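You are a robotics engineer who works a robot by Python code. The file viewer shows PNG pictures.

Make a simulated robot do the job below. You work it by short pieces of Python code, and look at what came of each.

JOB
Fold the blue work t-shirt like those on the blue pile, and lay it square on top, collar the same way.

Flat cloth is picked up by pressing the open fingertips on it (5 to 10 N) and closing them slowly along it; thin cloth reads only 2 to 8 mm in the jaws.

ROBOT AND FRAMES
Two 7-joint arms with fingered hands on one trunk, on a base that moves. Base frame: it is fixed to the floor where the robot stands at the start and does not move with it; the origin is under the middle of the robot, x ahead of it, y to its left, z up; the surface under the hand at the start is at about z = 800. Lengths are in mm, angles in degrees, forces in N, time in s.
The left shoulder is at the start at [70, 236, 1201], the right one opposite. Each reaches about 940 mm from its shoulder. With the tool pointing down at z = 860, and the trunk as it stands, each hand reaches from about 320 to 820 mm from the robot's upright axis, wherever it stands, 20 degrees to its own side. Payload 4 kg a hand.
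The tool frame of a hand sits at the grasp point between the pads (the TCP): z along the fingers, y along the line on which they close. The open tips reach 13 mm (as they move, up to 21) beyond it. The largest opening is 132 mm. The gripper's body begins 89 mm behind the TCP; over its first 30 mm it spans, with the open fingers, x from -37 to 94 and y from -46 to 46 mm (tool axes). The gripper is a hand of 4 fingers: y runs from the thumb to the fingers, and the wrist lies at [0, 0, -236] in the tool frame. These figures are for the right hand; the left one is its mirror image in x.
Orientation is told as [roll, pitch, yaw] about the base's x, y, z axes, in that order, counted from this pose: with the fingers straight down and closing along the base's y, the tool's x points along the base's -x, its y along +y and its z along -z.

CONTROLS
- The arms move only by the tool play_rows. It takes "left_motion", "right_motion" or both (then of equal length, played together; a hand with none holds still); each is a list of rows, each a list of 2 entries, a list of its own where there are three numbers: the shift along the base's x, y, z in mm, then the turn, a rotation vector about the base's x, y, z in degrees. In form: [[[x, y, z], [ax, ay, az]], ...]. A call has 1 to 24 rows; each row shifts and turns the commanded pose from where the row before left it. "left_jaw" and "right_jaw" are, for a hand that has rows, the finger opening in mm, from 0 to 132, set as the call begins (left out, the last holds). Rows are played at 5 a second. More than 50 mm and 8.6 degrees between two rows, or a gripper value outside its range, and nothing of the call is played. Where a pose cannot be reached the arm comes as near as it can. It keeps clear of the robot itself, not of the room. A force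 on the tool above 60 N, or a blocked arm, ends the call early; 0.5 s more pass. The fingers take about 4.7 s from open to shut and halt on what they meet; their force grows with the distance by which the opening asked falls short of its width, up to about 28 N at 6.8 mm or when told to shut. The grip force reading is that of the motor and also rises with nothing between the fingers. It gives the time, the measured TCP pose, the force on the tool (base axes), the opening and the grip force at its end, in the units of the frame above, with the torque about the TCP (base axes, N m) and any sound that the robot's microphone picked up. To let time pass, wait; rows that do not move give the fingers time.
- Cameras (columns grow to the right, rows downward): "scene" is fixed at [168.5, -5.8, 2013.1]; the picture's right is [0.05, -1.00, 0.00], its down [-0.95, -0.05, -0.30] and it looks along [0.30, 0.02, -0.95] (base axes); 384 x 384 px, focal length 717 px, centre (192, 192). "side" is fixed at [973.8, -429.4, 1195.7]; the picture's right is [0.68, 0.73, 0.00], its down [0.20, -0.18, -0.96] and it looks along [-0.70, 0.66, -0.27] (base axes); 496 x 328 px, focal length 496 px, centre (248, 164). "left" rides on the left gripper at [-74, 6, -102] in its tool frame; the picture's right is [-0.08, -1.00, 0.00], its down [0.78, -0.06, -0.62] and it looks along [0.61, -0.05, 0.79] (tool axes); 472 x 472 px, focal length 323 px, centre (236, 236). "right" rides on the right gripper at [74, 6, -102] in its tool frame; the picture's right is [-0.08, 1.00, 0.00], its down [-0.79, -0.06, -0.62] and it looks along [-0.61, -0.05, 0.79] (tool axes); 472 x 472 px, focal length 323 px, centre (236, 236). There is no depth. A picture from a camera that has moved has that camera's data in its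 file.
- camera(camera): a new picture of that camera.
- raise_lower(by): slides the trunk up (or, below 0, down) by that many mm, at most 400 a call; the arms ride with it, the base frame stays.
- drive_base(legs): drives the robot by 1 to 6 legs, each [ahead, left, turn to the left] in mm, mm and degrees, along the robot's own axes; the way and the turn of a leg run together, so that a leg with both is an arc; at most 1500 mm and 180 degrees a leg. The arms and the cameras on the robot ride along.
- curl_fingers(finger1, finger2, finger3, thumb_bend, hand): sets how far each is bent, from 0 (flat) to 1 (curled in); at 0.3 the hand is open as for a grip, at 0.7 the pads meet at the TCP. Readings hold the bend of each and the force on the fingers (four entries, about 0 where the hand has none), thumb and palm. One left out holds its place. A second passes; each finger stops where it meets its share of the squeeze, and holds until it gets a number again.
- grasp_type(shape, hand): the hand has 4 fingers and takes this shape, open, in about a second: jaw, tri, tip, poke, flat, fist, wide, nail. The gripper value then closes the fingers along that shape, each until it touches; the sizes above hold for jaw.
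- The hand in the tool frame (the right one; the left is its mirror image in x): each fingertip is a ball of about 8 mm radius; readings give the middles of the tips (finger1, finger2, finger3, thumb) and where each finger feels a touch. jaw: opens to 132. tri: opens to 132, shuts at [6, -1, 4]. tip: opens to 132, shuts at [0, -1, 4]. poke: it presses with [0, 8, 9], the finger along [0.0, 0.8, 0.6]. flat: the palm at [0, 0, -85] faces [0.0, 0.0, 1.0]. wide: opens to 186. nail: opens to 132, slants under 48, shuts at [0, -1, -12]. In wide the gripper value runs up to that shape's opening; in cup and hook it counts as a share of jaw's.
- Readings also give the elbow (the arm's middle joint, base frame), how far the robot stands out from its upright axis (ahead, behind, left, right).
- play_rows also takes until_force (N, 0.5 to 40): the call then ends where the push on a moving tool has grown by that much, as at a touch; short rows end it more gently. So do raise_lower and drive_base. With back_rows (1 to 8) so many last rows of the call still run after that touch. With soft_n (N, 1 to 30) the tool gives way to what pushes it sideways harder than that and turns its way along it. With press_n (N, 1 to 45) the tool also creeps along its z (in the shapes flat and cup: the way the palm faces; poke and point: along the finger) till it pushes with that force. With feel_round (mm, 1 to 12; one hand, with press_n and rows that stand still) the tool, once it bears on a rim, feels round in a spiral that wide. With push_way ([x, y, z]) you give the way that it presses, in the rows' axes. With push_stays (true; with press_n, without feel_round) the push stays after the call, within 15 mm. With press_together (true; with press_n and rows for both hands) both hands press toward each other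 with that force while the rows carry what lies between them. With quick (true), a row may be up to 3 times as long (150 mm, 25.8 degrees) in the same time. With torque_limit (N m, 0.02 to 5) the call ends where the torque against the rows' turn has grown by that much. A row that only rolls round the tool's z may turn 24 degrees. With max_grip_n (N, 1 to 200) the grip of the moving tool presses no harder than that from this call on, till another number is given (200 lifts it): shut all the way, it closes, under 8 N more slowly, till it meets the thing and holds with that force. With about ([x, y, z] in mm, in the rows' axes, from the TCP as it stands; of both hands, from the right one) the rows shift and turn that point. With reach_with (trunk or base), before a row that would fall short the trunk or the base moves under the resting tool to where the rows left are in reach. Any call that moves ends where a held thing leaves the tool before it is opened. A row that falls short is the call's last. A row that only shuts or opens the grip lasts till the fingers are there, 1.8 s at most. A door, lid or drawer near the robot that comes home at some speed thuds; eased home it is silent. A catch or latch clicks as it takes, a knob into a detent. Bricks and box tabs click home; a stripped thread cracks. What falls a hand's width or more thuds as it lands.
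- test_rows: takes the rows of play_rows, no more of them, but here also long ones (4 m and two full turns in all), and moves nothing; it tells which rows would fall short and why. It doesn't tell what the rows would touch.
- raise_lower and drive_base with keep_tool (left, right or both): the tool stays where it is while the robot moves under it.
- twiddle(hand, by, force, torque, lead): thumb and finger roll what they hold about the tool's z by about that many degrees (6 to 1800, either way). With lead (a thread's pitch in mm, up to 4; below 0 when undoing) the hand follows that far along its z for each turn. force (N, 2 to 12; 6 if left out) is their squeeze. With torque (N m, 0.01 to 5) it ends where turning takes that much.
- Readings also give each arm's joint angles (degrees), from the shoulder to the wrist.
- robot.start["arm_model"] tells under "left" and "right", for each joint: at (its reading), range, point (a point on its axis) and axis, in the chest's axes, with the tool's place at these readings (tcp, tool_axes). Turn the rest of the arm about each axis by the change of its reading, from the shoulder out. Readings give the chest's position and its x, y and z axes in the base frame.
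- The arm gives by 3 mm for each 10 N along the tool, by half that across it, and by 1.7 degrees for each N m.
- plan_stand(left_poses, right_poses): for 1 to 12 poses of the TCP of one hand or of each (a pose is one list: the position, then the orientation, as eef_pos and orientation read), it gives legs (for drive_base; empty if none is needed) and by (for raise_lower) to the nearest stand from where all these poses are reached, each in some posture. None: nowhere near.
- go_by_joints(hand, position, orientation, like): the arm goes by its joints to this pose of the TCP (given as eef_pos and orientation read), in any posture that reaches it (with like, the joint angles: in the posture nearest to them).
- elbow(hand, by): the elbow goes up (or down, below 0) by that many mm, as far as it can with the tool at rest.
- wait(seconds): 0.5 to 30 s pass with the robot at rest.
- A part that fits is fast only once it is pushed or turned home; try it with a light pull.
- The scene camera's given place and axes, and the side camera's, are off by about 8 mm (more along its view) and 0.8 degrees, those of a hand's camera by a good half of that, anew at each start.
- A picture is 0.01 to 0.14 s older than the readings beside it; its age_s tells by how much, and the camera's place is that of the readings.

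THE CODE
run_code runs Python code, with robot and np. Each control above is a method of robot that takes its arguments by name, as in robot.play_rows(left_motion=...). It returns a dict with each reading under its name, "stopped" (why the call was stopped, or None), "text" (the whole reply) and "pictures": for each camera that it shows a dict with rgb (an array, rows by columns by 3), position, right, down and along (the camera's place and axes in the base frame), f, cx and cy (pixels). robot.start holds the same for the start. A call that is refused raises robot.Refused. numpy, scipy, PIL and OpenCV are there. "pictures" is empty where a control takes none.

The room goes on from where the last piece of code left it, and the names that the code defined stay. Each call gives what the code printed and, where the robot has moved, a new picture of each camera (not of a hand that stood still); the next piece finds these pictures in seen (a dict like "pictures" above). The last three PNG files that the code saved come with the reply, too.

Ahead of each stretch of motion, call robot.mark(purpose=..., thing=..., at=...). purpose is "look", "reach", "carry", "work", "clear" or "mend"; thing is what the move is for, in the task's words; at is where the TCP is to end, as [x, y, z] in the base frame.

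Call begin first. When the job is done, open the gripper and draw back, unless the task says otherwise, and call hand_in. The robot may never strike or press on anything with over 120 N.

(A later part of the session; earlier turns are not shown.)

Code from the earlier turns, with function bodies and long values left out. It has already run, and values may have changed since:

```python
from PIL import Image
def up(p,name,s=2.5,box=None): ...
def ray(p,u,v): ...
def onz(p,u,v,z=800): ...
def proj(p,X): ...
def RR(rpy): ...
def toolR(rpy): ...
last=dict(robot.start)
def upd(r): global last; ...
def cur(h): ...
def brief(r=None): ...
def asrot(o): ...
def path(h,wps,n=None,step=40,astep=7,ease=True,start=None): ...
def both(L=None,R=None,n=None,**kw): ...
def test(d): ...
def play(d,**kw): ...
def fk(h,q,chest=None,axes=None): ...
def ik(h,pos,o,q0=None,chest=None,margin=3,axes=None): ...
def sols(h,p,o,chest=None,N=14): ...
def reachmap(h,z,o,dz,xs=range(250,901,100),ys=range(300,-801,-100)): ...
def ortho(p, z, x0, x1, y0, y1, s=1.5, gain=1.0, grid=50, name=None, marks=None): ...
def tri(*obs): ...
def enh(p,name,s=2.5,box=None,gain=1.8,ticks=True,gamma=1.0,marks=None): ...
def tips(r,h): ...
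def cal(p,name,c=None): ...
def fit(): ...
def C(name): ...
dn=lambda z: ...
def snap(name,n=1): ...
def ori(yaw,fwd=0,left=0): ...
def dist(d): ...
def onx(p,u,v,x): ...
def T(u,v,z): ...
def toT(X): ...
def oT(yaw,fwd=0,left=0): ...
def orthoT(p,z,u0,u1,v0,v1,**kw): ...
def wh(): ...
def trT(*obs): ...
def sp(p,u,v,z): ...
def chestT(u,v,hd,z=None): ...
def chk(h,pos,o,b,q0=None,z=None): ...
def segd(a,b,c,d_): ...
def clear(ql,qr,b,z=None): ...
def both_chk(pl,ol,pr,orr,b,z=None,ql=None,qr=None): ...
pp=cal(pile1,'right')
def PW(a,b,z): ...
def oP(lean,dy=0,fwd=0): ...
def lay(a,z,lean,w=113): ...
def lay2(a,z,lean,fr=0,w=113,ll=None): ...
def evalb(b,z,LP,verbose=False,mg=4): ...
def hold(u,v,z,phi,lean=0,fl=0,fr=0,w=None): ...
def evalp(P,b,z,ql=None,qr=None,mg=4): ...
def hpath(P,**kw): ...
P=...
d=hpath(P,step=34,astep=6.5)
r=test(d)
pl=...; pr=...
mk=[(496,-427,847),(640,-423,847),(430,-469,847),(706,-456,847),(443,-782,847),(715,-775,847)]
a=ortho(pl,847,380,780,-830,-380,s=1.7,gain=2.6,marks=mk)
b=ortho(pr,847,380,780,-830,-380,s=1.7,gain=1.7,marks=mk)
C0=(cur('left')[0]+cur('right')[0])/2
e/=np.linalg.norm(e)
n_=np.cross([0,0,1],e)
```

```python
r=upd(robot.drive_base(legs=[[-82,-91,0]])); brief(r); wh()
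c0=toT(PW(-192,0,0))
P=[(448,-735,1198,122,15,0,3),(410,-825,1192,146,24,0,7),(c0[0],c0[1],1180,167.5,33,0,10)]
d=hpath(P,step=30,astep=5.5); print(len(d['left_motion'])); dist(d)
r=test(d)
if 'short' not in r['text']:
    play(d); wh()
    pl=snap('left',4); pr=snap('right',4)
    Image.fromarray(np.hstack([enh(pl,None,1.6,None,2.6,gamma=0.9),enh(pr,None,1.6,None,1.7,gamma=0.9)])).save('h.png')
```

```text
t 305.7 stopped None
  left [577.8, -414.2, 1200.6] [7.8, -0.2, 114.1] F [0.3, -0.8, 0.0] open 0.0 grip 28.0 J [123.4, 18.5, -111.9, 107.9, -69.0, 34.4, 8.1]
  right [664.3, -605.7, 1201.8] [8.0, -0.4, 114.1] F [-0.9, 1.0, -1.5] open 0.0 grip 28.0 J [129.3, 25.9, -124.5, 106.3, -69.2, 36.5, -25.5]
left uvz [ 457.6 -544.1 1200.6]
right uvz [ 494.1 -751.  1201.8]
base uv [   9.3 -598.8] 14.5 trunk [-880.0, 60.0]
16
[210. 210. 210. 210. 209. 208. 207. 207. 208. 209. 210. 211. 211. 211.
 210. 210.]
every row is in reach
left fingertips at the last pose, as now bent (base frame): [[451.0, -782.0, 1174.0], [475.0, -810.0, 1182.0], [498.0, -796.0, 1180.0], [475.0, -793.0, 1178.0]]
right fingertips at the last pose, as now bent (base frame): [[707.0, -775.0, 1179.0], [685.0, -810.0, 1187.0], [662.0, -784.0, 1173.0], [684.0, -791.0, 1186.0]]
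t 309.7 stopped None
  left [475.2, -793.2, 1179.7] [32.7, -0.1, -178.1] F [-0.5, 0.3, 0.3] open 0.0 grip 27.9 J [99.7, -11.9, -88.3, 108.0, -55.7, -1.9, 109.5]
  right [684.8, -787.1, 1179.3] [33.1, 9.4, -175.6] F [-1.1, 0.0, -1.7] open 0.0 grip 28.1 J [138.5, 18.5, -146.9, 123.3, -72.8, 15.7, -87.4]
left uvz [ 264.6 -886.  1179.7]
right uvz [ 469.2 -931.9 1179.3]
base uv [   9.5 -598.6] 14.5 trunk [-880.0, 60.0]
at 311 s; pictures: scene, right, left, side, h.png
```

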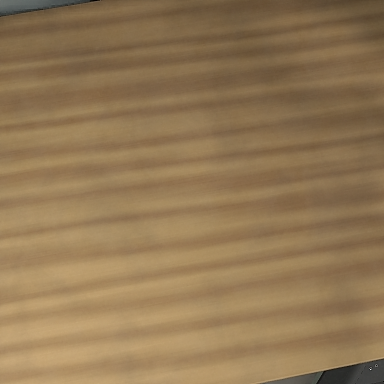

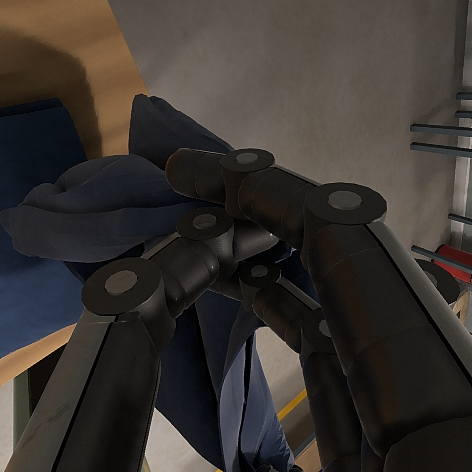

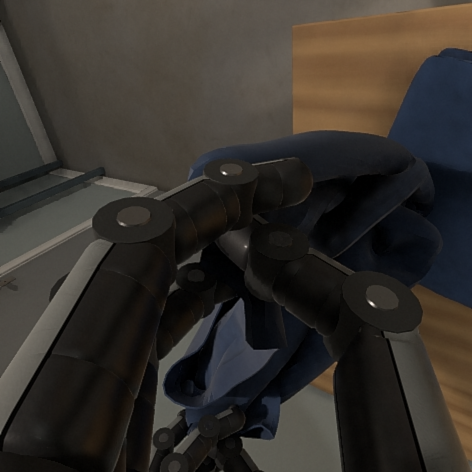

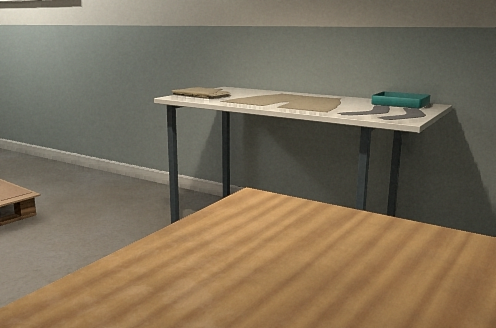

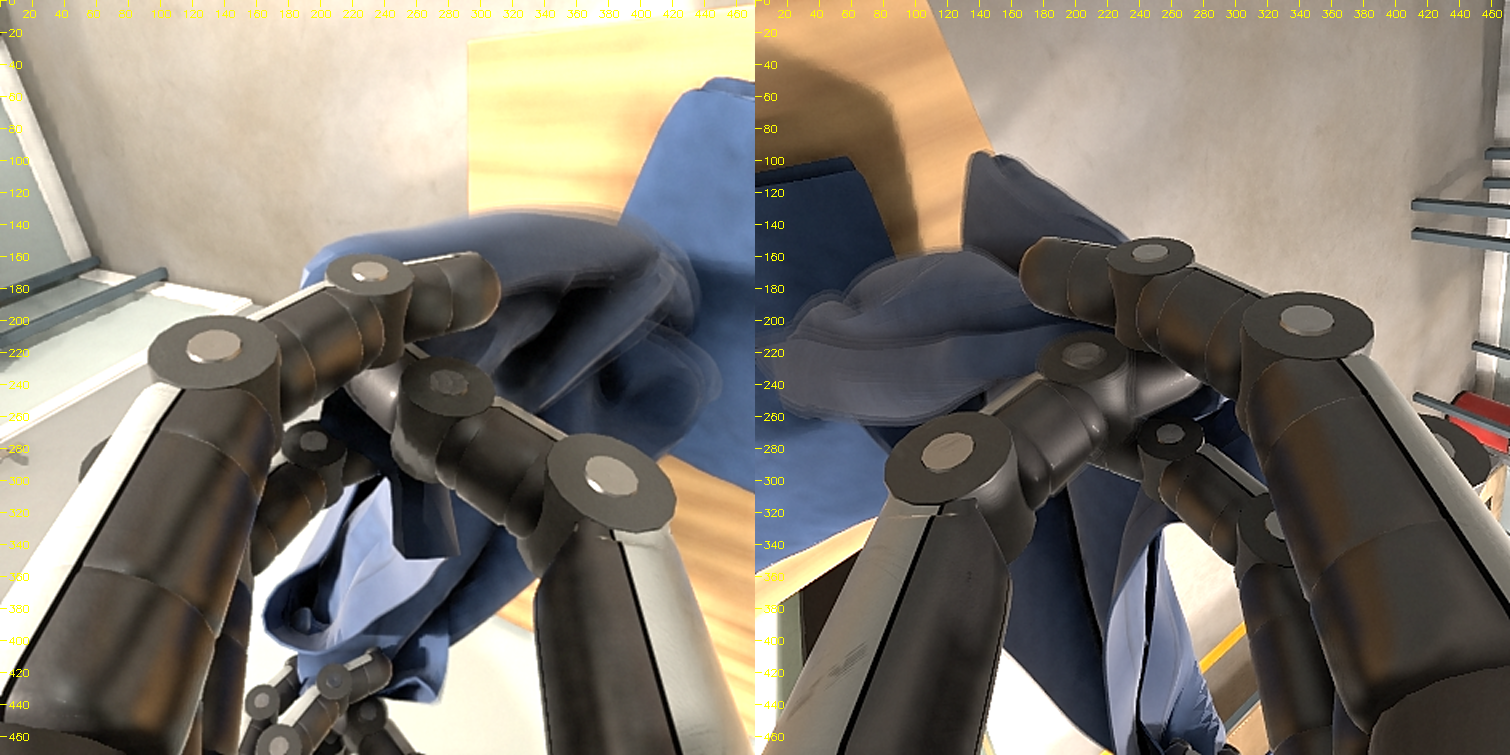

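```python
r=robot.camera(camera='right'); upd(r); print(r['t'],r['left_fingertips'],r['right_fingertips'],r['left_finger_force'],r['right_finger_force'])
pl=snap('left',3); pr=snap('right',3)
enh(pl,'l.png',2.6,(120,40,472,472),3.6,gamma=0.8)
enh(pr,'r.png',2.6,(0,60,340,472),2.8,gamma=0.8)
```

```text
Traceback (most recent call last):
  File "code113", line 2, in <module>
    r=robot.camera(camera='right'); upd(r); print(r['t'],r['left_fingertips'],r['right_fingertips'],r['left_finger_force'],r['right_finger_force'])
                                                  ~^^^^^
KeyError: 't'
at 312 s; pictures: none, as the robot has not moved
```

```python
print(last['left_fingertips'],last['right_fingertips'])
pl=snap('left',3); pr=snap('right',3)
enh(pl,'l.png',2.6,(120,40,472,472),3.6,gamma=0.8)
enh(pr,'r.png',2.6,(0,60,340,472),2.8,gamma=0.8)
```

```text
[[-22.6, -12.9, -2.2], [0.5, 15.5, 7.4], [23.6, -3.1, 0.1], [0.7, 1.4, -1.6]] [[22.7, -12.1, -2.0], [-0.2, 26.0, 7.1], [-23.1, -10.3, -0.8], [-0.5, 9.3, -1.8]]
at 312 s; pictures: l.png, r.png
```

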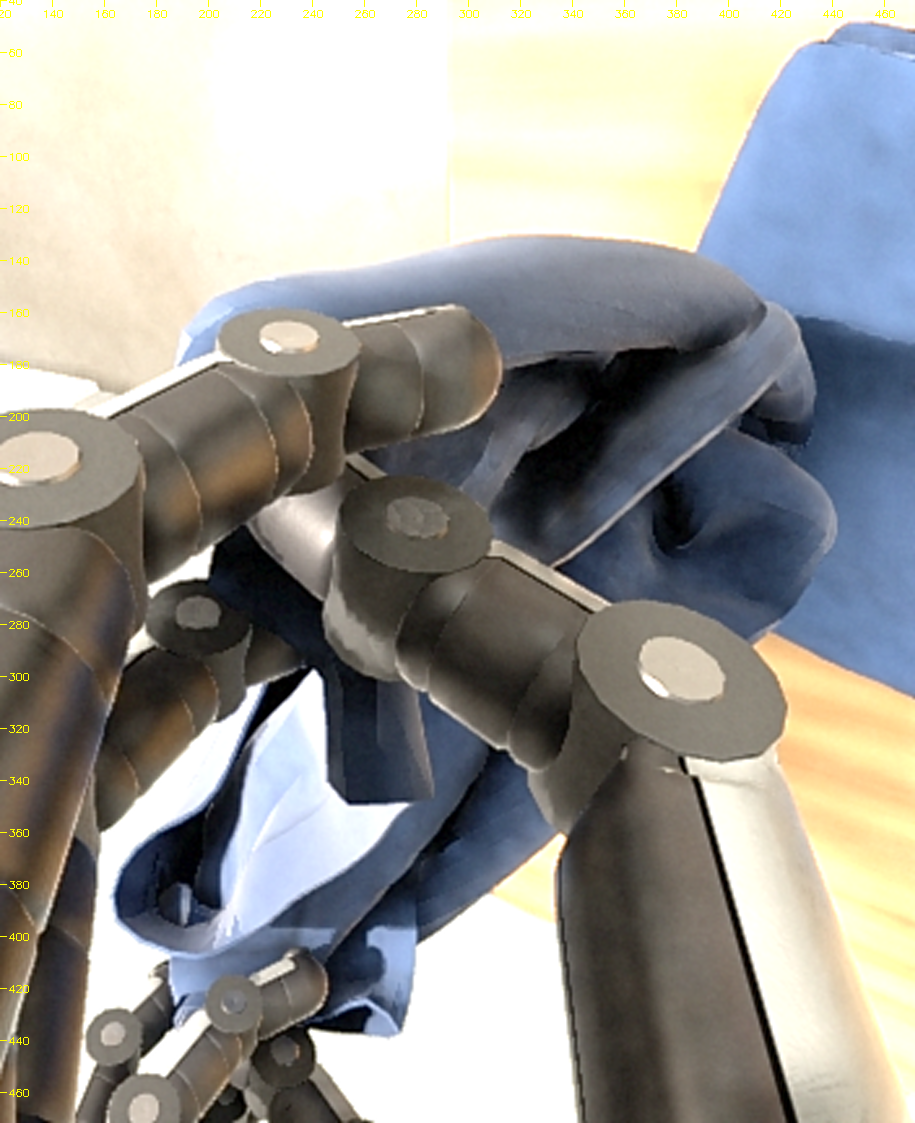

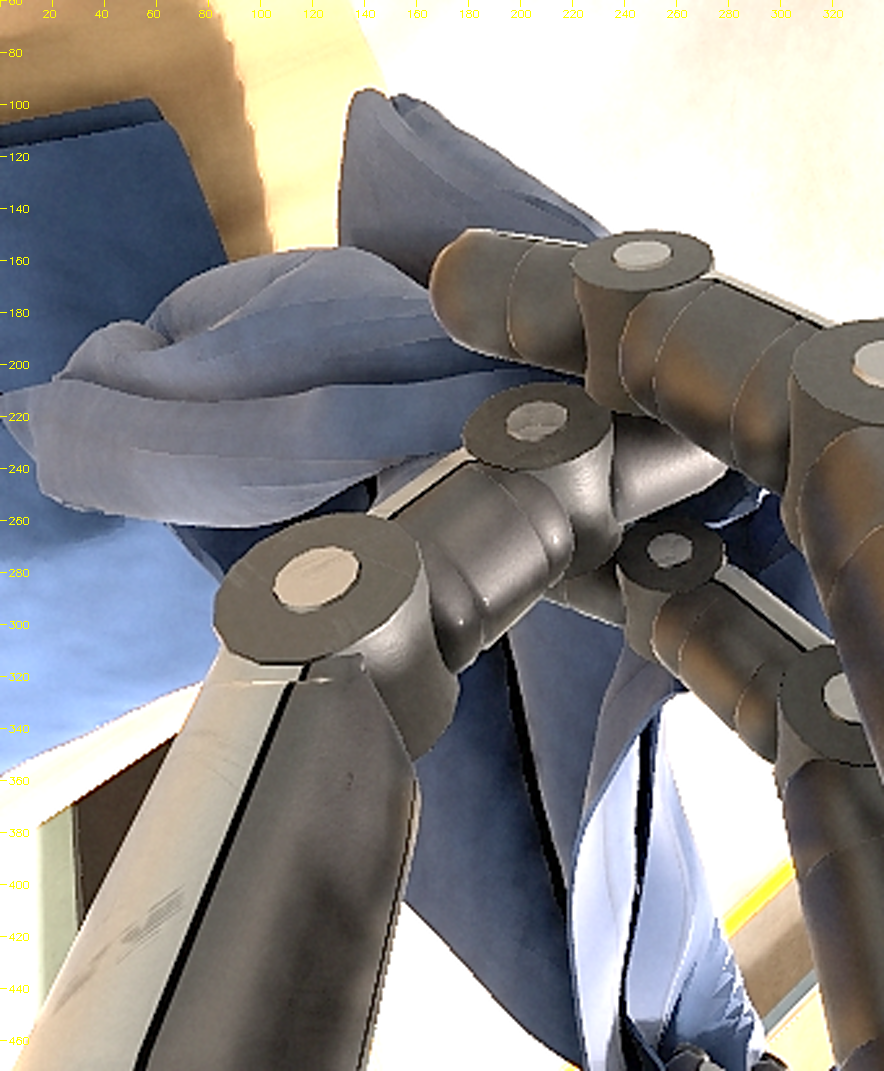

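```python
print(pr['position'],pl['position'])
for nm,p,uv in(('R corner',pr,(140,95)),('R mass tip',pr,(0,212)),('R mass2',pr,(45,185)),('R mass3',pr,(125,156)),('L corner',pl,(414,158)),('L bulge',pl,(440,240)),('L b2',pl,(425,165))):
    print(nm,[onz(p,*uv,z)[:2].round(0).tolist() for z in (1150,1100,1050,1000,950,900,850)])
def epi(p,uv,q,zs=(1150,1100,1050,1000,950,900,850)): return [np.round(proj(q,onz(p,*uv,z))).tolist() for z in zs]
print(epi(pr,(140,95),pl)); print(epi(pr,(0,212),pl)); print(epi(pl,(414,158),pr)); print(epi(pl,(440,240),pr))
```

```text
[ 740.  -733.9 1278. ] [ 400.4 -746.1 1267.5]
R corner [[735.0, -771.0], [733.0, -785.0], [731.0, -800.0], [729.0, -814.0], [727.0, -829.0], [725.0, -843.0], [723.0, -857.0]]
R mass tip [[706.0, -716.0], [692.0, -708.0], [679.0, -701.0], [665.0, -694.0], [652.0, -687.0], [638.0, -680.0], [625.0, -673.0]]
R mass2 [[711.0, -731.0], [699.0, -730.0], [688.0, -729.0], [677.0, -728.0], [665.0, -727.0], [654.0, -726.0], [643.0, -725.0]]
R mass3 [[715.0, -760.0], [705.0, -770.0], [695.0, -781.0], [685.0, -791.0], [675.0, -801.0], [665.0, -811.0], [656.0, -821.0]]
L corner [[441.0, -747.0], [458.0, -747.0], [476.0, -747.0], [493.0, -747.0], [510.0, -747.0], [527.0, -747.0], [545.0, -748.0]]
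L bulge [[466.0, -727.0], [493.0, -719.0], [521.0, -710.0], [549.0, -702.0], [577.0, -694.0], [604.0, -686.0], [632.0, -677.0]]
L b2 [[442.0, -743.0], [460.0, -741.0], [478.0, -740.0], [495.0, -738.0], [513.0, -737.0], [531.0, -735.0], [549.0, -734.0]]
[[243.0, 441.0], [257.0, 388.0], [268.0, 345.0], [277.0, 310.0], [284.0, 281.0], [290.0, 257.0], [295.0, 236.0]]
[[305.0, 472.0], [338.0, 417.0], [367.0, 370.0], [391.0, 330.0], [412.0, 295.0], [431.0, 264.0], [447.0, 237.0]]
[[202.0, 522.0], [173.0, 451.0], [150.0, 395.0], [131.0, 349.0], [116.0, 311.0], [103.0, 278.0], [92.0, 251.0]]
[[171.0, 525.0], [130.0, 447.0], [96.0, 382.0], [67.0, 328.0], [42.0, 281.0], [21.0, 240.0], [2.0, 205.0]]
at 312 s; pictures: none, as the robot has not moved
```

```python
pl=snap('left',8); pr=snap('right',8)
rows=[]
for p,g in((pl,4.0),(pr,2.8)):
    rows.append(np.hstack([ortho(p,z,400,780,-900,-620,s=1.7,gain=g) for z in (860,920,980)]))
Image.fromarray(np.vstack(rows)).save('o.png')
enh(pl,'l.png',5,(270,110,472,310),4.6,gamma=0.85)
enh(pr,'r.png',4.5,(0,80,250,300),3.2,gamma=0.95)
```

```text
at 312 s; pictures: o.png, l.png, r.png
```

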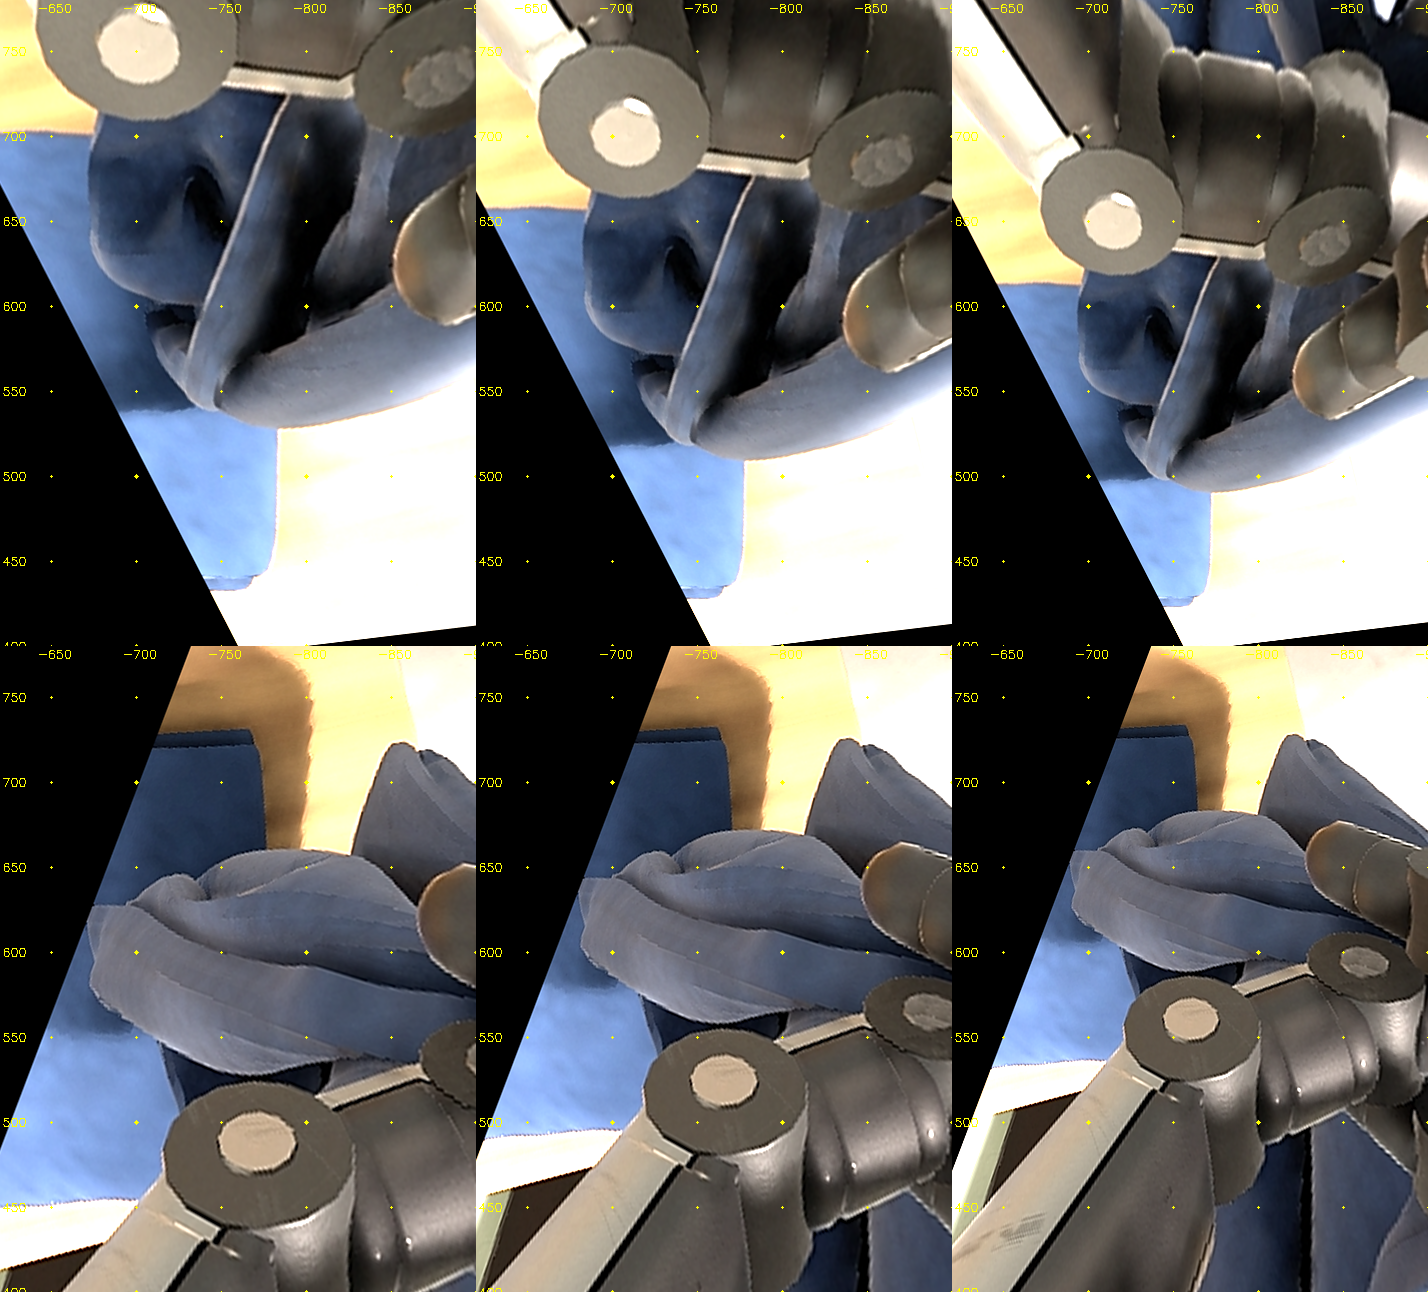

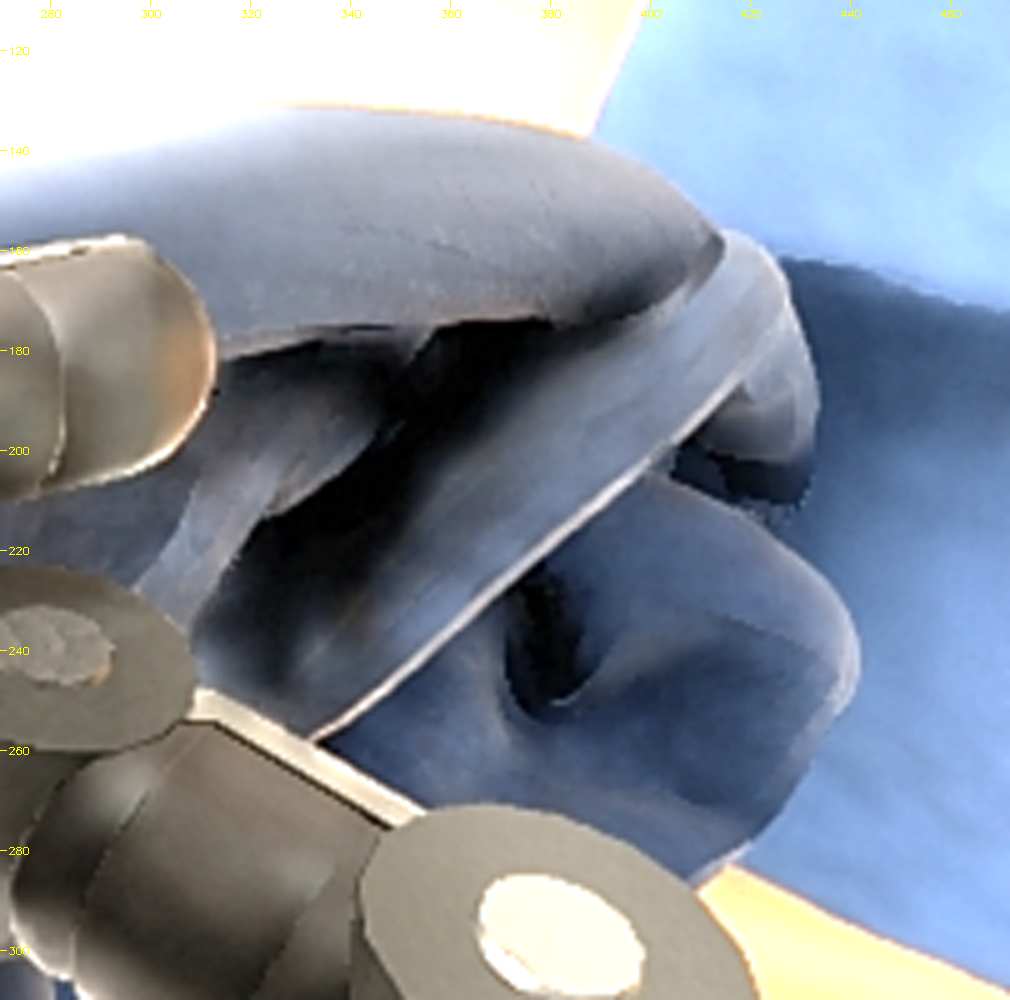

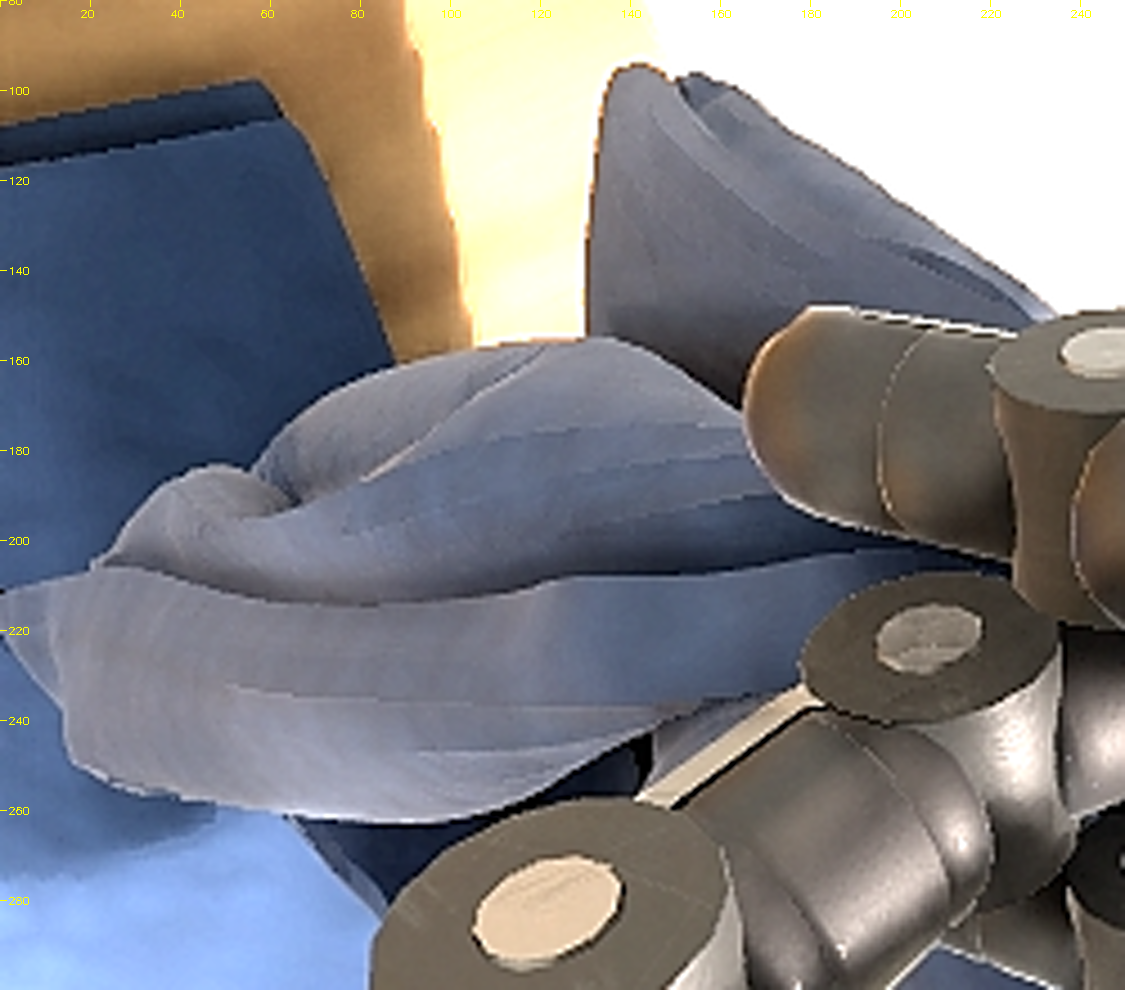

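```python
def holdW(a,z,lean=0,fl=0,fr=0,b=0,phi=167.5,w=None):
    c=toT(PW(a,b,0)); return (c[0],c[1],z,phi,lean,fl,fr,w)
for b in ((30,-260,0.2),(30,-330,0.2),(60,-300,0.2)):
    for z in (1460,):
        print(b,z)
        P=[holdW(600,1240,10,0,8),holdW(560,1130,0,0,8),holdW(430,980,-8,0,5),holdW(290,830,-12,0,3)]
        evalp([tuple(np.round(p[:7],1)) for p in P],b,z)
```

```text
(30, -260, 0.2) 1460
(np.float64(536.9), np.float64(-137.2), np.float64(1240.0), np.float64(167.5), np.float64(10.0), np.float64(0.0), np.float64(8.0)) L [110.  47. -97. 128. -78.  20.  72.] 0.0 R [ 113.  -19. -118.   53.  -80.   28.  -99.] 29.5 (130, [[344.0, 207.0, 1549.0], [400.0, -355.0, 1571.0]])
(np.float64(528.3), np.float64(-176.2), np.float64(1130.0), np.float64(167.5), np.float64(0.0), np.float64(0.0), np.float64(8.0)) L [ 100.   29. -105.  125.  -77.    1.   82.] 0.0 R [ 102.   -8. -117.   66.  -68.   15.  -92.] 0.0 (142, [[412.0, 121.0, 1508.0], [435.0, -418.0, 1520.0]])
(np.float64(500.1), np.float64(-303.1), np.float64(980.0), np.float64(167.5), np.float64(-8.0), np.float64(0.0), np.float64(5.0)) L [  83.   -3. -115.   98.  -75.  -10.   90.] 0.0 R [  90.   16. -124.   83.  -47.    0.  -98.] 0.0 (162, [[440.0, -72.0, 1406.0], [442.0, -564.0, 1444.0]])
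(np.float64(469.8), np.float64(-439.8), np.float64(830.0), np.float64(167.5), np.float64(-12.0), np.float64(0.0), np.float64(3.0)) L [ 22. -19. -61.  51. -42. -86.   0.] 0.1 R [  75.   27. -133.   72.  -26.    3. -116.] 0.0 (197, [[234.0, -163.0, 1170.0], [403.0, -634.0, 1357.0]])
(30, -330, 0.2) 1460
(np.float64(536.9), np.float64(-137.2), np.float64(1240.0), np.float64(167.5), np.float64(10.0), np.float64(0.0), np.float64(8.0)) L [ 114.   57. -102.  129.  -80.   21.   60.] 0.0 R [ 110.  -19. -109.   53.  -80.   20.  -96.] 68.5 (150, [[294.0, 183.0, 1543.0], [403.0, -423.0, 1560.0]])
(np.float64(528.3), np.float64(-176.2), np.float64(1130.0), np.float64(167.5), np.float64(0.0), np.float64(0.0), np.float64(8.0)) L [ 102.   42. -108.  129.  -76.    1.   73.] 0.0 R [  93.  -19. -103.   43.  -80.    4. -105.] 4.7 (149, [[373.0, 116.0, 1510.0], [418.0, -422.0, 1469.0]])
(np.float64(500.1), np.float64(-303.1), np.float64(980.0), np.float64(167.5), np.float64(-8.0), np.float64(0.0), np.float64(5.0)) L [  83.    8. -116.  108.  -75.  -15.   88.] 0.0 R [  79.   10. -105.   73.  -61.   -8. -105.] 0.0 (167, [[443.0, -72.0, 1406.0], [440.0, -595.0, 1387.0]])
(np.float64(469.8), np.float64(-439.8), np.float64(830.0), np.float64(167.5), np.float64(-12.0), np.float64(0.0), np.float64(3.0)) L [  56.  -19. -117.   59.  -73.  -24.   72.] 0.0 R [  66.   25. -114.   69.  -39.   -5. -123.] 0.0 (161, [[358.0, -233.0, 1272.0], [395.0, -683.0, 1316.0]])
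(60, -300, 0.2) 1460
(np.float64(536.9), np.float64(-137.2), np.float64(1240.0), np.float64(167.5), np.float64(10.0), np.float64(0.0), np.float64(8.0)) L [111.  55. -96. 135. -80.  21.  70.] 0.0 R [ 113.  -19. -113.   58.  -80.   25.  -93.] 41.5 (141, [[337.0, 204.0, 1538.0], [428.0, -394.0, 1575.0]])
(np.float64(528.3), np.float64(-176.2), np.float64(1130.0), np.float64(167.5), np.float64(0.0), np.float64(0.0), np.float64(8.0)) L [  99.   37. -104.  134.  -79.   -1.   83.] 0.0 R [ 102.  -12. -115.   66.  -70.   14.  -88.] 0.0 (144, [[420.0, 123.0, 1500.0], [459.0, -432.0, 1518.0]])
(np.float64(500.1), np.float64(-303.1), np.float64(980.0), np.float64(167.5), np.float64(-8.0), np.float64(0.0), np.float64(5.0)) L [  81.    3. -114.  108.  -77.  -16.   94.] 0.0 R [  89.   12. -123.   87.  -49.   -3.  -93.] 0.0 (164, [[471.0, -75.0, 1394.0], [476.0, -582.0, 1442.0]])
(np.float64(469.8), np.float64(-439.8), np.float64(830.0), np.float64(167.5), np.float64(-12.0), np.float64(0.0), np.float64(3.0)) L [ 43. -19. -97.  52. -80. -46.  62.] 1.9 R [  75.   26. -134.   79.  -27.   -3. -112.] 0.0 (151, [[343.0, -206.0, 1225.0], [438.0, -664.0, 1357.0]])
at 312 s; pictures: none, as the robot has not moved
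```

```python
robot.mark(purpose="mend", thing="blue work t-shirt (hem corner slipped; back to the free table)", at=PW(290,105,830).round().tolist())
r=upd(robot.raise_lower(by=55)); brief(r)
r=upd(robot.drive_base(legs=[[30,330,0]])); brief(r); wh()
print(last['left_fingertips'],last['right_fingertips'])
pl=snap('left',2); pr=snap('right',2)
Image.fromarray(np.hstack([enh(pl,None,1.6,None,3.0,gamma=0.85),enh(pr,None,1.6,None,2.0,gamma=0.85)])).save('h.png')
```

```text
t 313.1 stopped None
  left [476.1, -793.2, 1233.5] [32.7, -0.1, -178.1] F [-0.3, 0.8, 0.3] open 0.0 grip 28.0 J [100.3, -11.9, -88.9, 108.1, -54.9, -1.6, 109.7]
  right [685.7, -787.0, 1232.8] [33.1, 9.3, -175.6] F [-1.2, -0.2, -1.6] open 0.0 grip 28.3 J [138.1, 18.9, -146.5, 123.2, -73.3, 15.5, -87.5]
t 315.6 stopped None
  left [420.7, -471.0, 1233.6] [32.8, -0.2, -178.2] F [-0.3, 0.1, -0.2] open 0.0 grip 28.1 J [100.2, -11.9, -88.8, 108.1, -54.7, -1.7, 109.6]
  right [630.6, -464.4, 1233.3] [33.1, 9.3, -175.2] F [-1.2, -0.8, -2.1] open 0.0 grip 28.1 J [138.2, 18.8, -146.5, 123.4, -73.4, 15.4, -87.8]
left uvz [ 291.3 -560.3 1233.6]
right uvz [ 496.4 -605.8 1233.3]
base uv [  41.4 -263.3] 14.5 trunk [-934.0, 6.0]
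[[-22.6, -12.9, -2.2], [0.5, 15.5, 7.4], [23.6, -3.1, 0.1], [-0.3, 1.7, -0.9]] [[23.3, -12.3, -2.1], [0.5, 25.5, 6.8], [-22.6, -11.6, -0.3], [-0.1, 9.8, -2.5]]
at 316 s; pictures: scene, right, left, side, h.png
```

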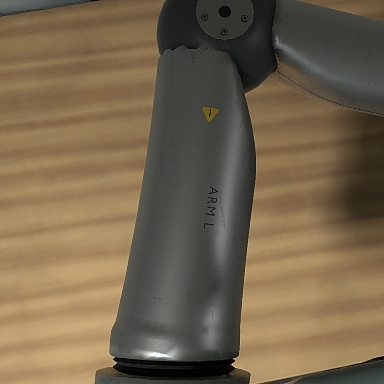

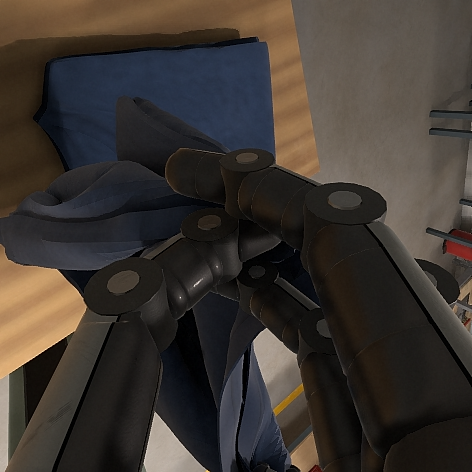

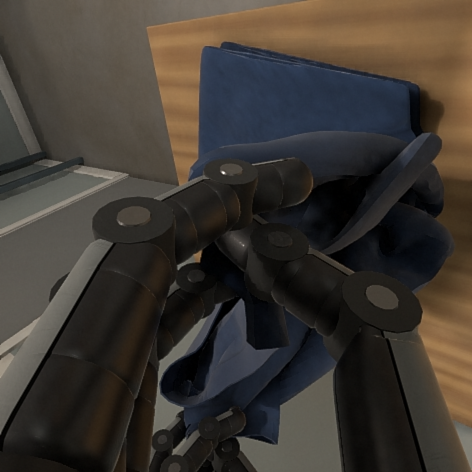

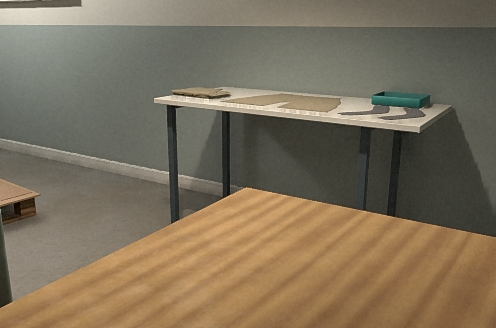

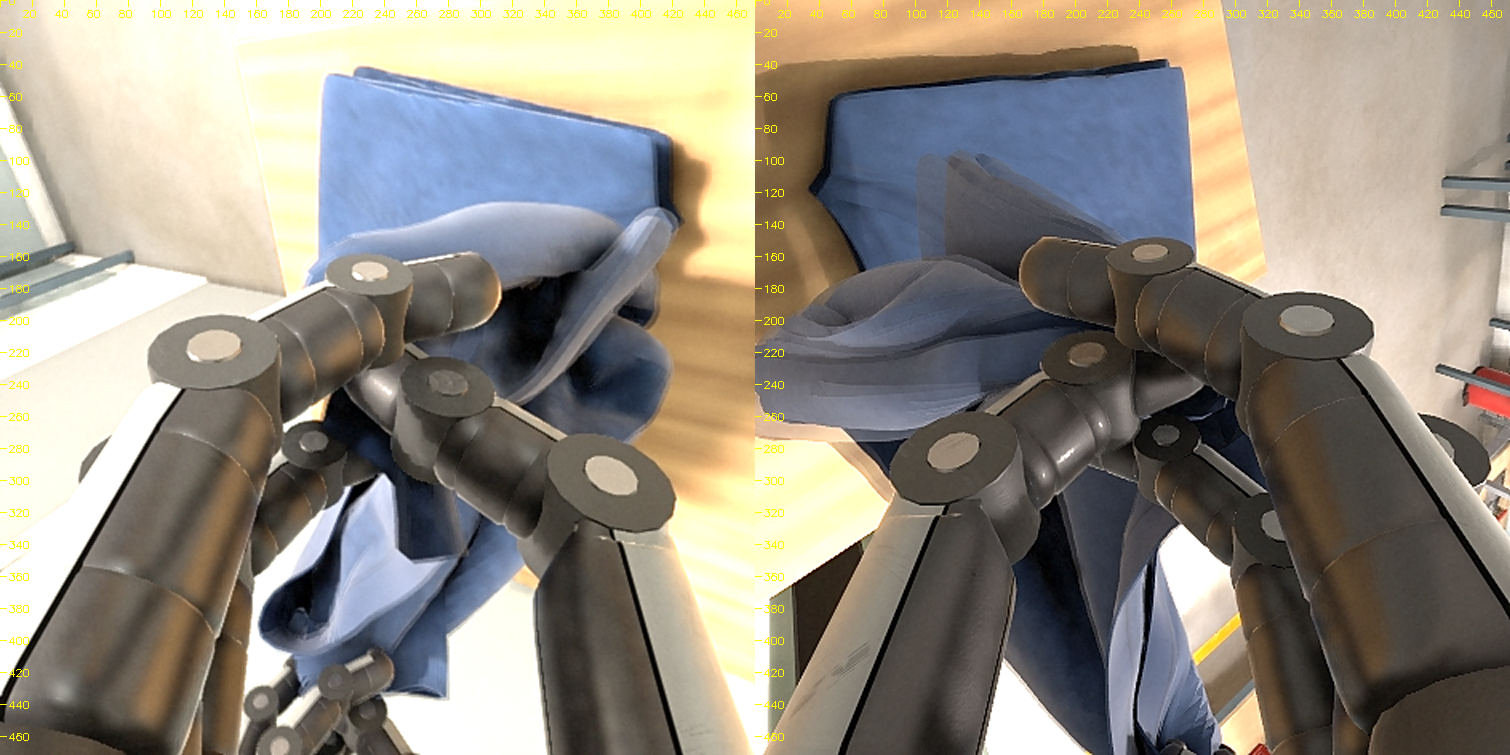

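```python
P=[holdW(350,1232,18,0,9,b=-15),holdW(590,1215,2,0,10)]
d=hpath(P,step=34,astep=5); print(len(d['left_motion'])); dist(d)
r=test(d)
if 'short' not in r['text']:
    play(d); wh()
    pl=snap('left',1); pr=snap('right',1); pd=snap('side',1); ps=snap('scene',1)
    Image.fromarray(np.hstack([enh(pl,None,1.6,None,3.0,gamma=0.85),enh(pr,None,1.6,None,2.0,gamma=0.85)])).save('h.png')
    enh(pd,'d.png',2.6,None,2.2,gamma=0.85)
```

```text
16
[210. 210. 210. 210. 210. 210. 210. 210. 210. 210. 210. 210. 210. 210.
 210. 210.]
every row is in reach
left fingertips at the last pose, as now bent (base frame): [[425.0, 3.0, 1217.0], [449.0, -26.0, 1208.0], [472.0, -6.0, 1215.0], [449.0, -12.0, 1216.0]]
right fingertips at the last pose, as now bent (base frame): [[680.0, 11.0, 1221.0], [660.0, -30.0, 1210.0], [635.0, 7.0, 1212.0], [658.0, -13.0, 1218.0]]
t 323.7 stopped None
  left [448.6, -9.2, 1215.3] [2.2, -0.1, -178.3] F [-0.6, 0.1, -0.1] open 0.0 grip 28.4 J [122.0, 37.4, -111.7, 132.4, -69.8, 17.7, 80.7]
  right [658.4, -2.4, 1216.1] [2.1, 9.8, -178.1] F [-0.8, 0.2, -2.2] open 0.0 grip 28.0 J [117.6, -16.9, -124.6, 64.5, -64.7, 31.9, -85.2]
left uvz [ 432.4 -119.7 1215.3]
right uvz [ 637.4 -164.9 1216.1]
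base uv [  41.5 -262.9] 14.5 trunk [-934.0, 6.0]
at 325 s; pictures: scene, right, left, side, h.png, d.png
```

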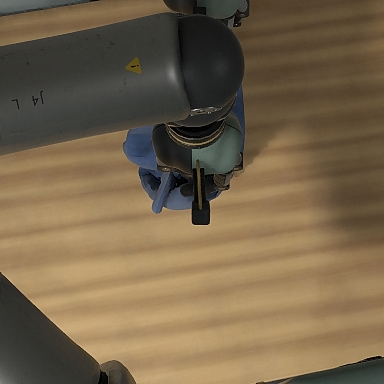

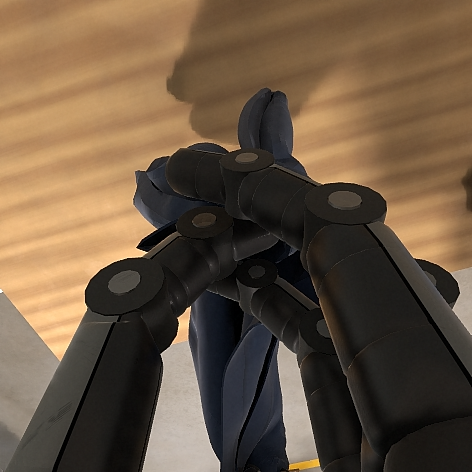

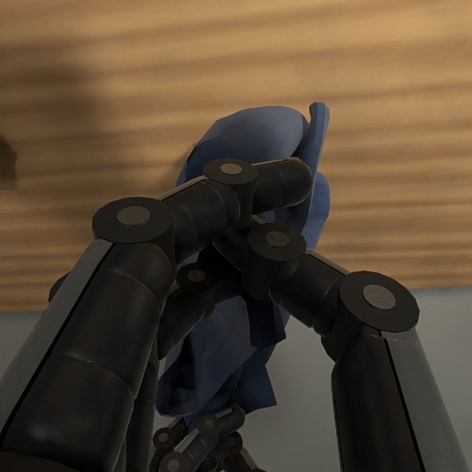

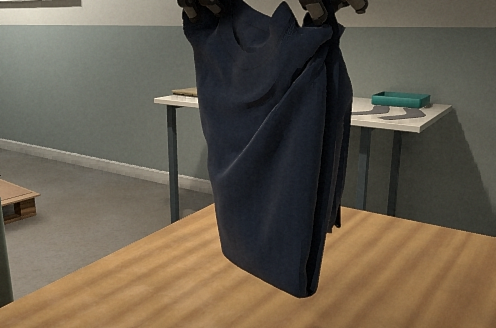

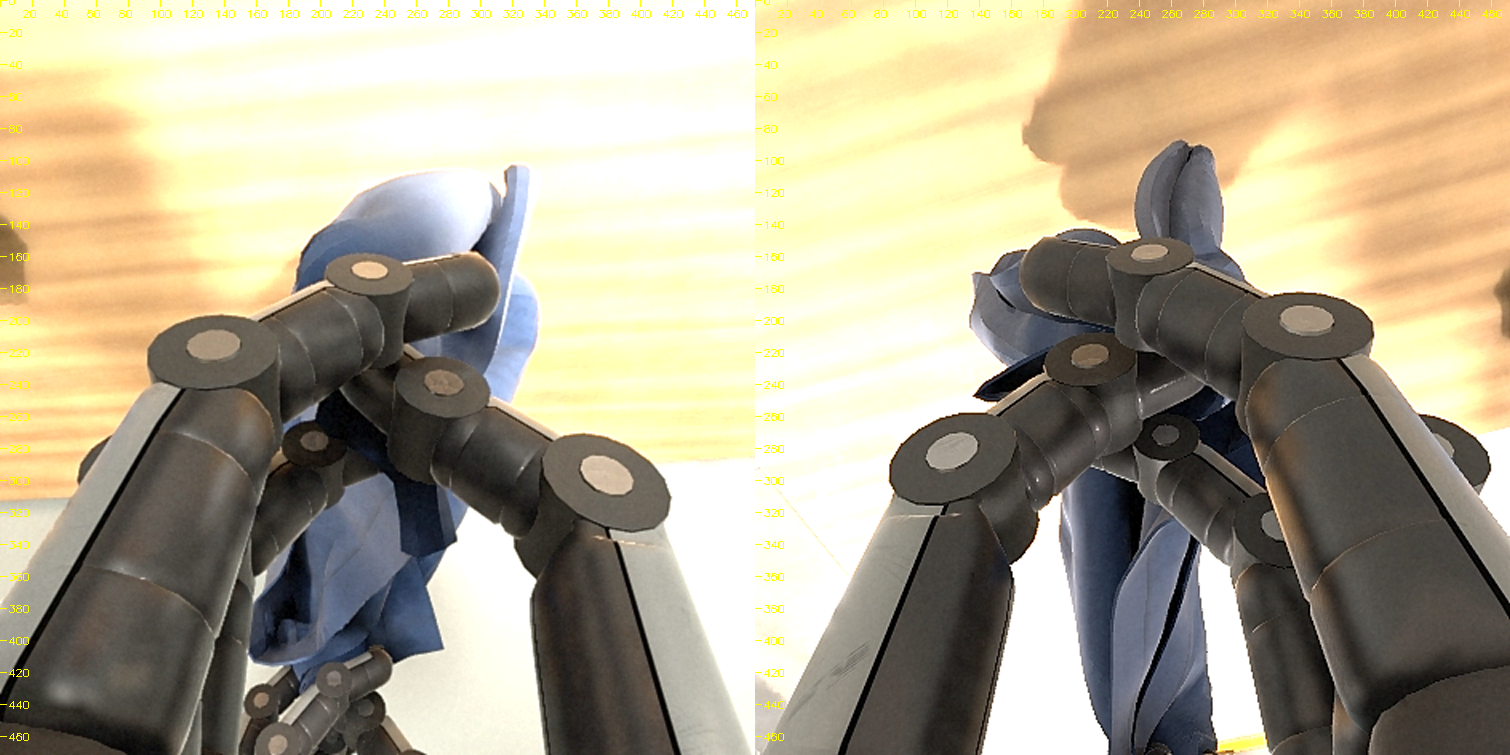

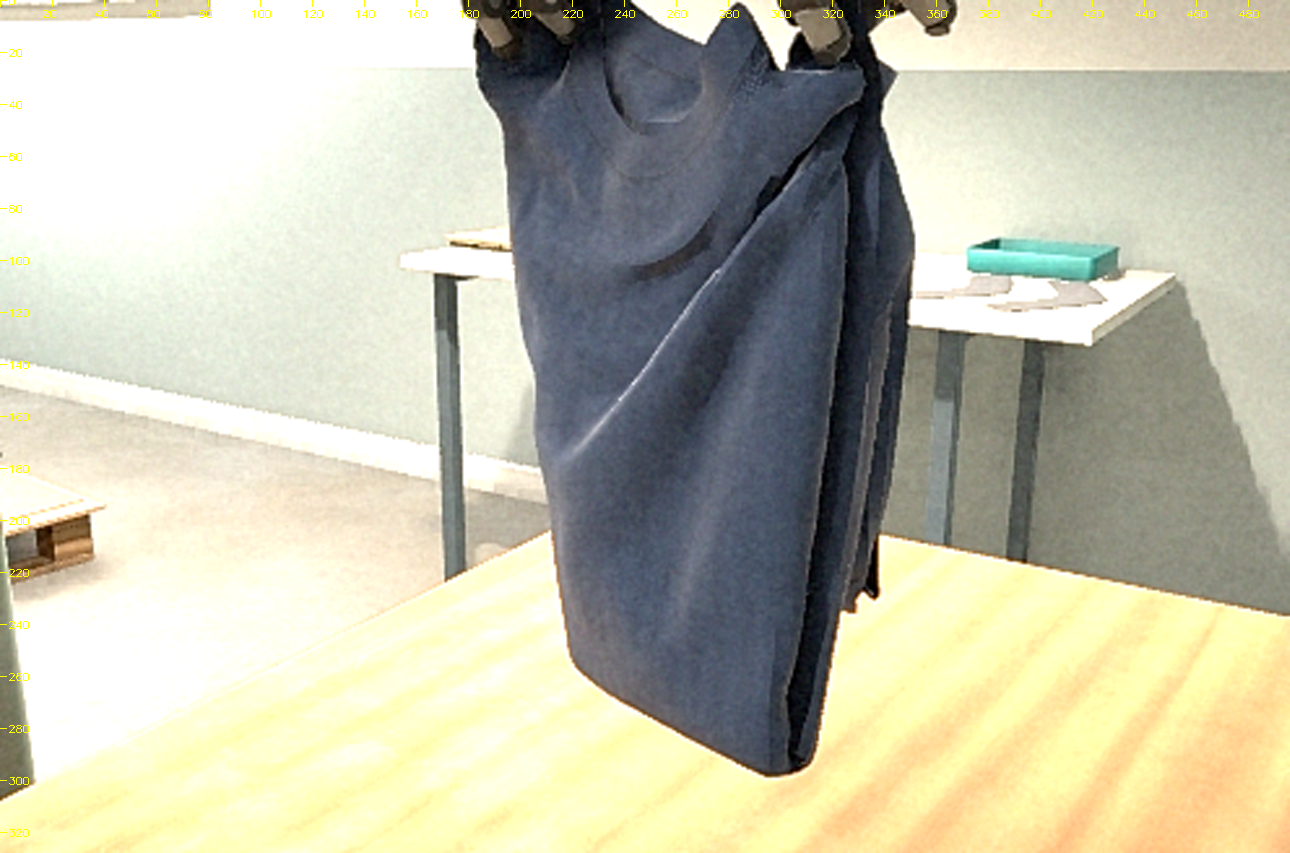

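```python
robot.mark(purpose="mend", thing="blue work t-shirt (lay it front down)", at=PW(300,105,830).round().tolist())
P=[holdW(580,1140,0,0,8),holdW(520,1060,-4,0,7),holdW(420,945,-8,0,5),holdW(350,872,-10,0,3),holdW(300,830,-10,0,3)]
d=hpath(P,step=30,astep=5); print(len(d['left_motion'])); dist(d)
r=test(d)
if 'short' not in r['text']:
    play(d); wh()
    pl=snap('left',3); pr=snap('right',3); pd=snap('side',3); ps=snap('scene',3)
    Image.fromarray(np.hstack([enh(pl,None,1.6,None,3.0,gamma=0.85),enh(pr,None,1.6,None,2.0,gamma=0.85)])).save('h.png')
    enh(pd,'d.png',2.6,None,2.0,gamma=0.85)
    ortho(ps,815,350,850,-350,150,s=2,gain=1.5,name='s.png')
```

```text
19
[210. 210. 210. 210. 210. 210. 210. 210. 210. 210. 210. 210. 210. 210.
 210. 210. 210. 210. 210.]
left hand would fall short: row 17, 18, 19 (row 17: the arm would meet the robot's body; short by 14.0 mm and 0.0 degrees; no clear posture reaches the last pose from here; it does with the base -71.0 mm ahead and -71.0 to the left; it does with the tool turned by [0.0, -15.0, -3.0] degrees about the base axes; with reach_with the robot looks for a place from which the rows are in reach)
left fingertips at the last pose, as now bent (base frame): [[435.0, -292.0, 834.0], [459.0, -319.0, 819.0], [482.0, -300.0, 831.0], [459.0, -307.0, 830.0]]
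right fingertips at the last pose, as now bent (base frame): [[691.0, -284.0, 835.0], [670.0, -323.0, 818.0], [645.0, -287.0, 831.0], [669.0, -307.0, 830.0]]
at 325 s; pictures: scene, side
```

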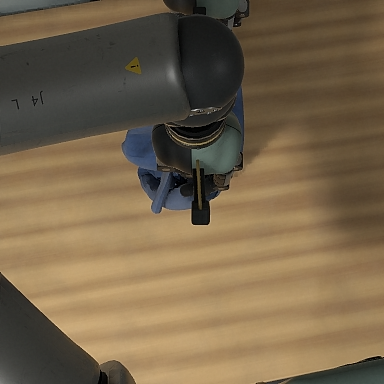

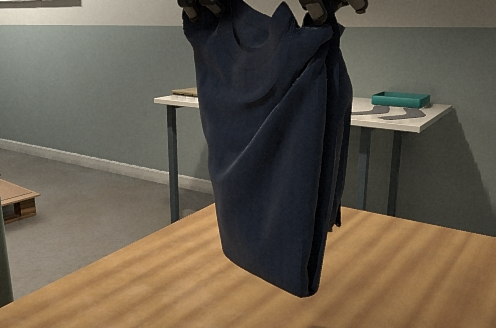

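```python
P=[holdW(592,1135,0,0,8,b=5),holdW(535,1055,0,0,7,b=8),holdW(440,945,0,0,5,b=10),holdW(372,872,0,0,3,b=10),holdW(322,830,0,0,3,b=10)]
d=hpath(P,step=30,astep=5); print(len(d['left_motion'])); dist(d)
r=test(d)
if 'short' not in r['text']:
    play(d); wh()
    pl=snap('left',3); pr=snap('right',3); pd=snap('side',3); ps=snap('scene',3)
    Image.fromarray(np.hstack([enh(pl,None,1.6,None,3.0,gamma=0.85),enh(pr,None,1.6,None,2.0,gamma=0.85)])).save('h.png')
    enh(pd,'d.png',2.6,None,2.0,gamma=0.85)
    ortho(ps,815,350,850,-350,150,s=2,gain=1.5,name='s.png')
```

```text
19
[210. 210. 210. 210. 210. 210. 210. 210. 210. 210. 210. 210. 210. 210.
 210. 210. 210. 210. 210.]
every row is in reach
left fingertips at the last pose, as now bent (base frame): [[445.0, -269.0, 832.0], [469.0, -298.0, 822.0], [491.0, -278.0, 830.0], [468.0, -284.0, 831.0]]
right fingertips at the last pose, as now bent (base frame): [[700.0, -261.0, 833.0], [679.0, -301.0, 823.0], [655.0, -265.0, 829.0], [678.0, -285.0, 832.0]]
t 330.6 stopped None
  left [468.1, -281.9, 829.9] [0.0, 0.3, -178.3] F [-0.5, 0.1, 0.1] open 0.0 grip 28.0 J [61.5, -14.5, -118.8, 67.7, -60.3, -18.4, 71.6]
  right [677.8, -275.6, 829.6] [0.2, 3.3, -177.9] F [-0.7, 0.3, 0.0] open 0.0 grip 28.5 J [73.1, 17.9, -125.3, 67.2, -45.6, -4.0, -113.3]
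left uvz [ 384.  -388.8  829.9]
right uvz [ 588.7 -434.5  829.6]
base uv [  41.5 -262.9] 14.5 trunk [-934.0, 6.0]
at 331 s; pictures: scene, right, left, side, h.png, d.png, s.png
```

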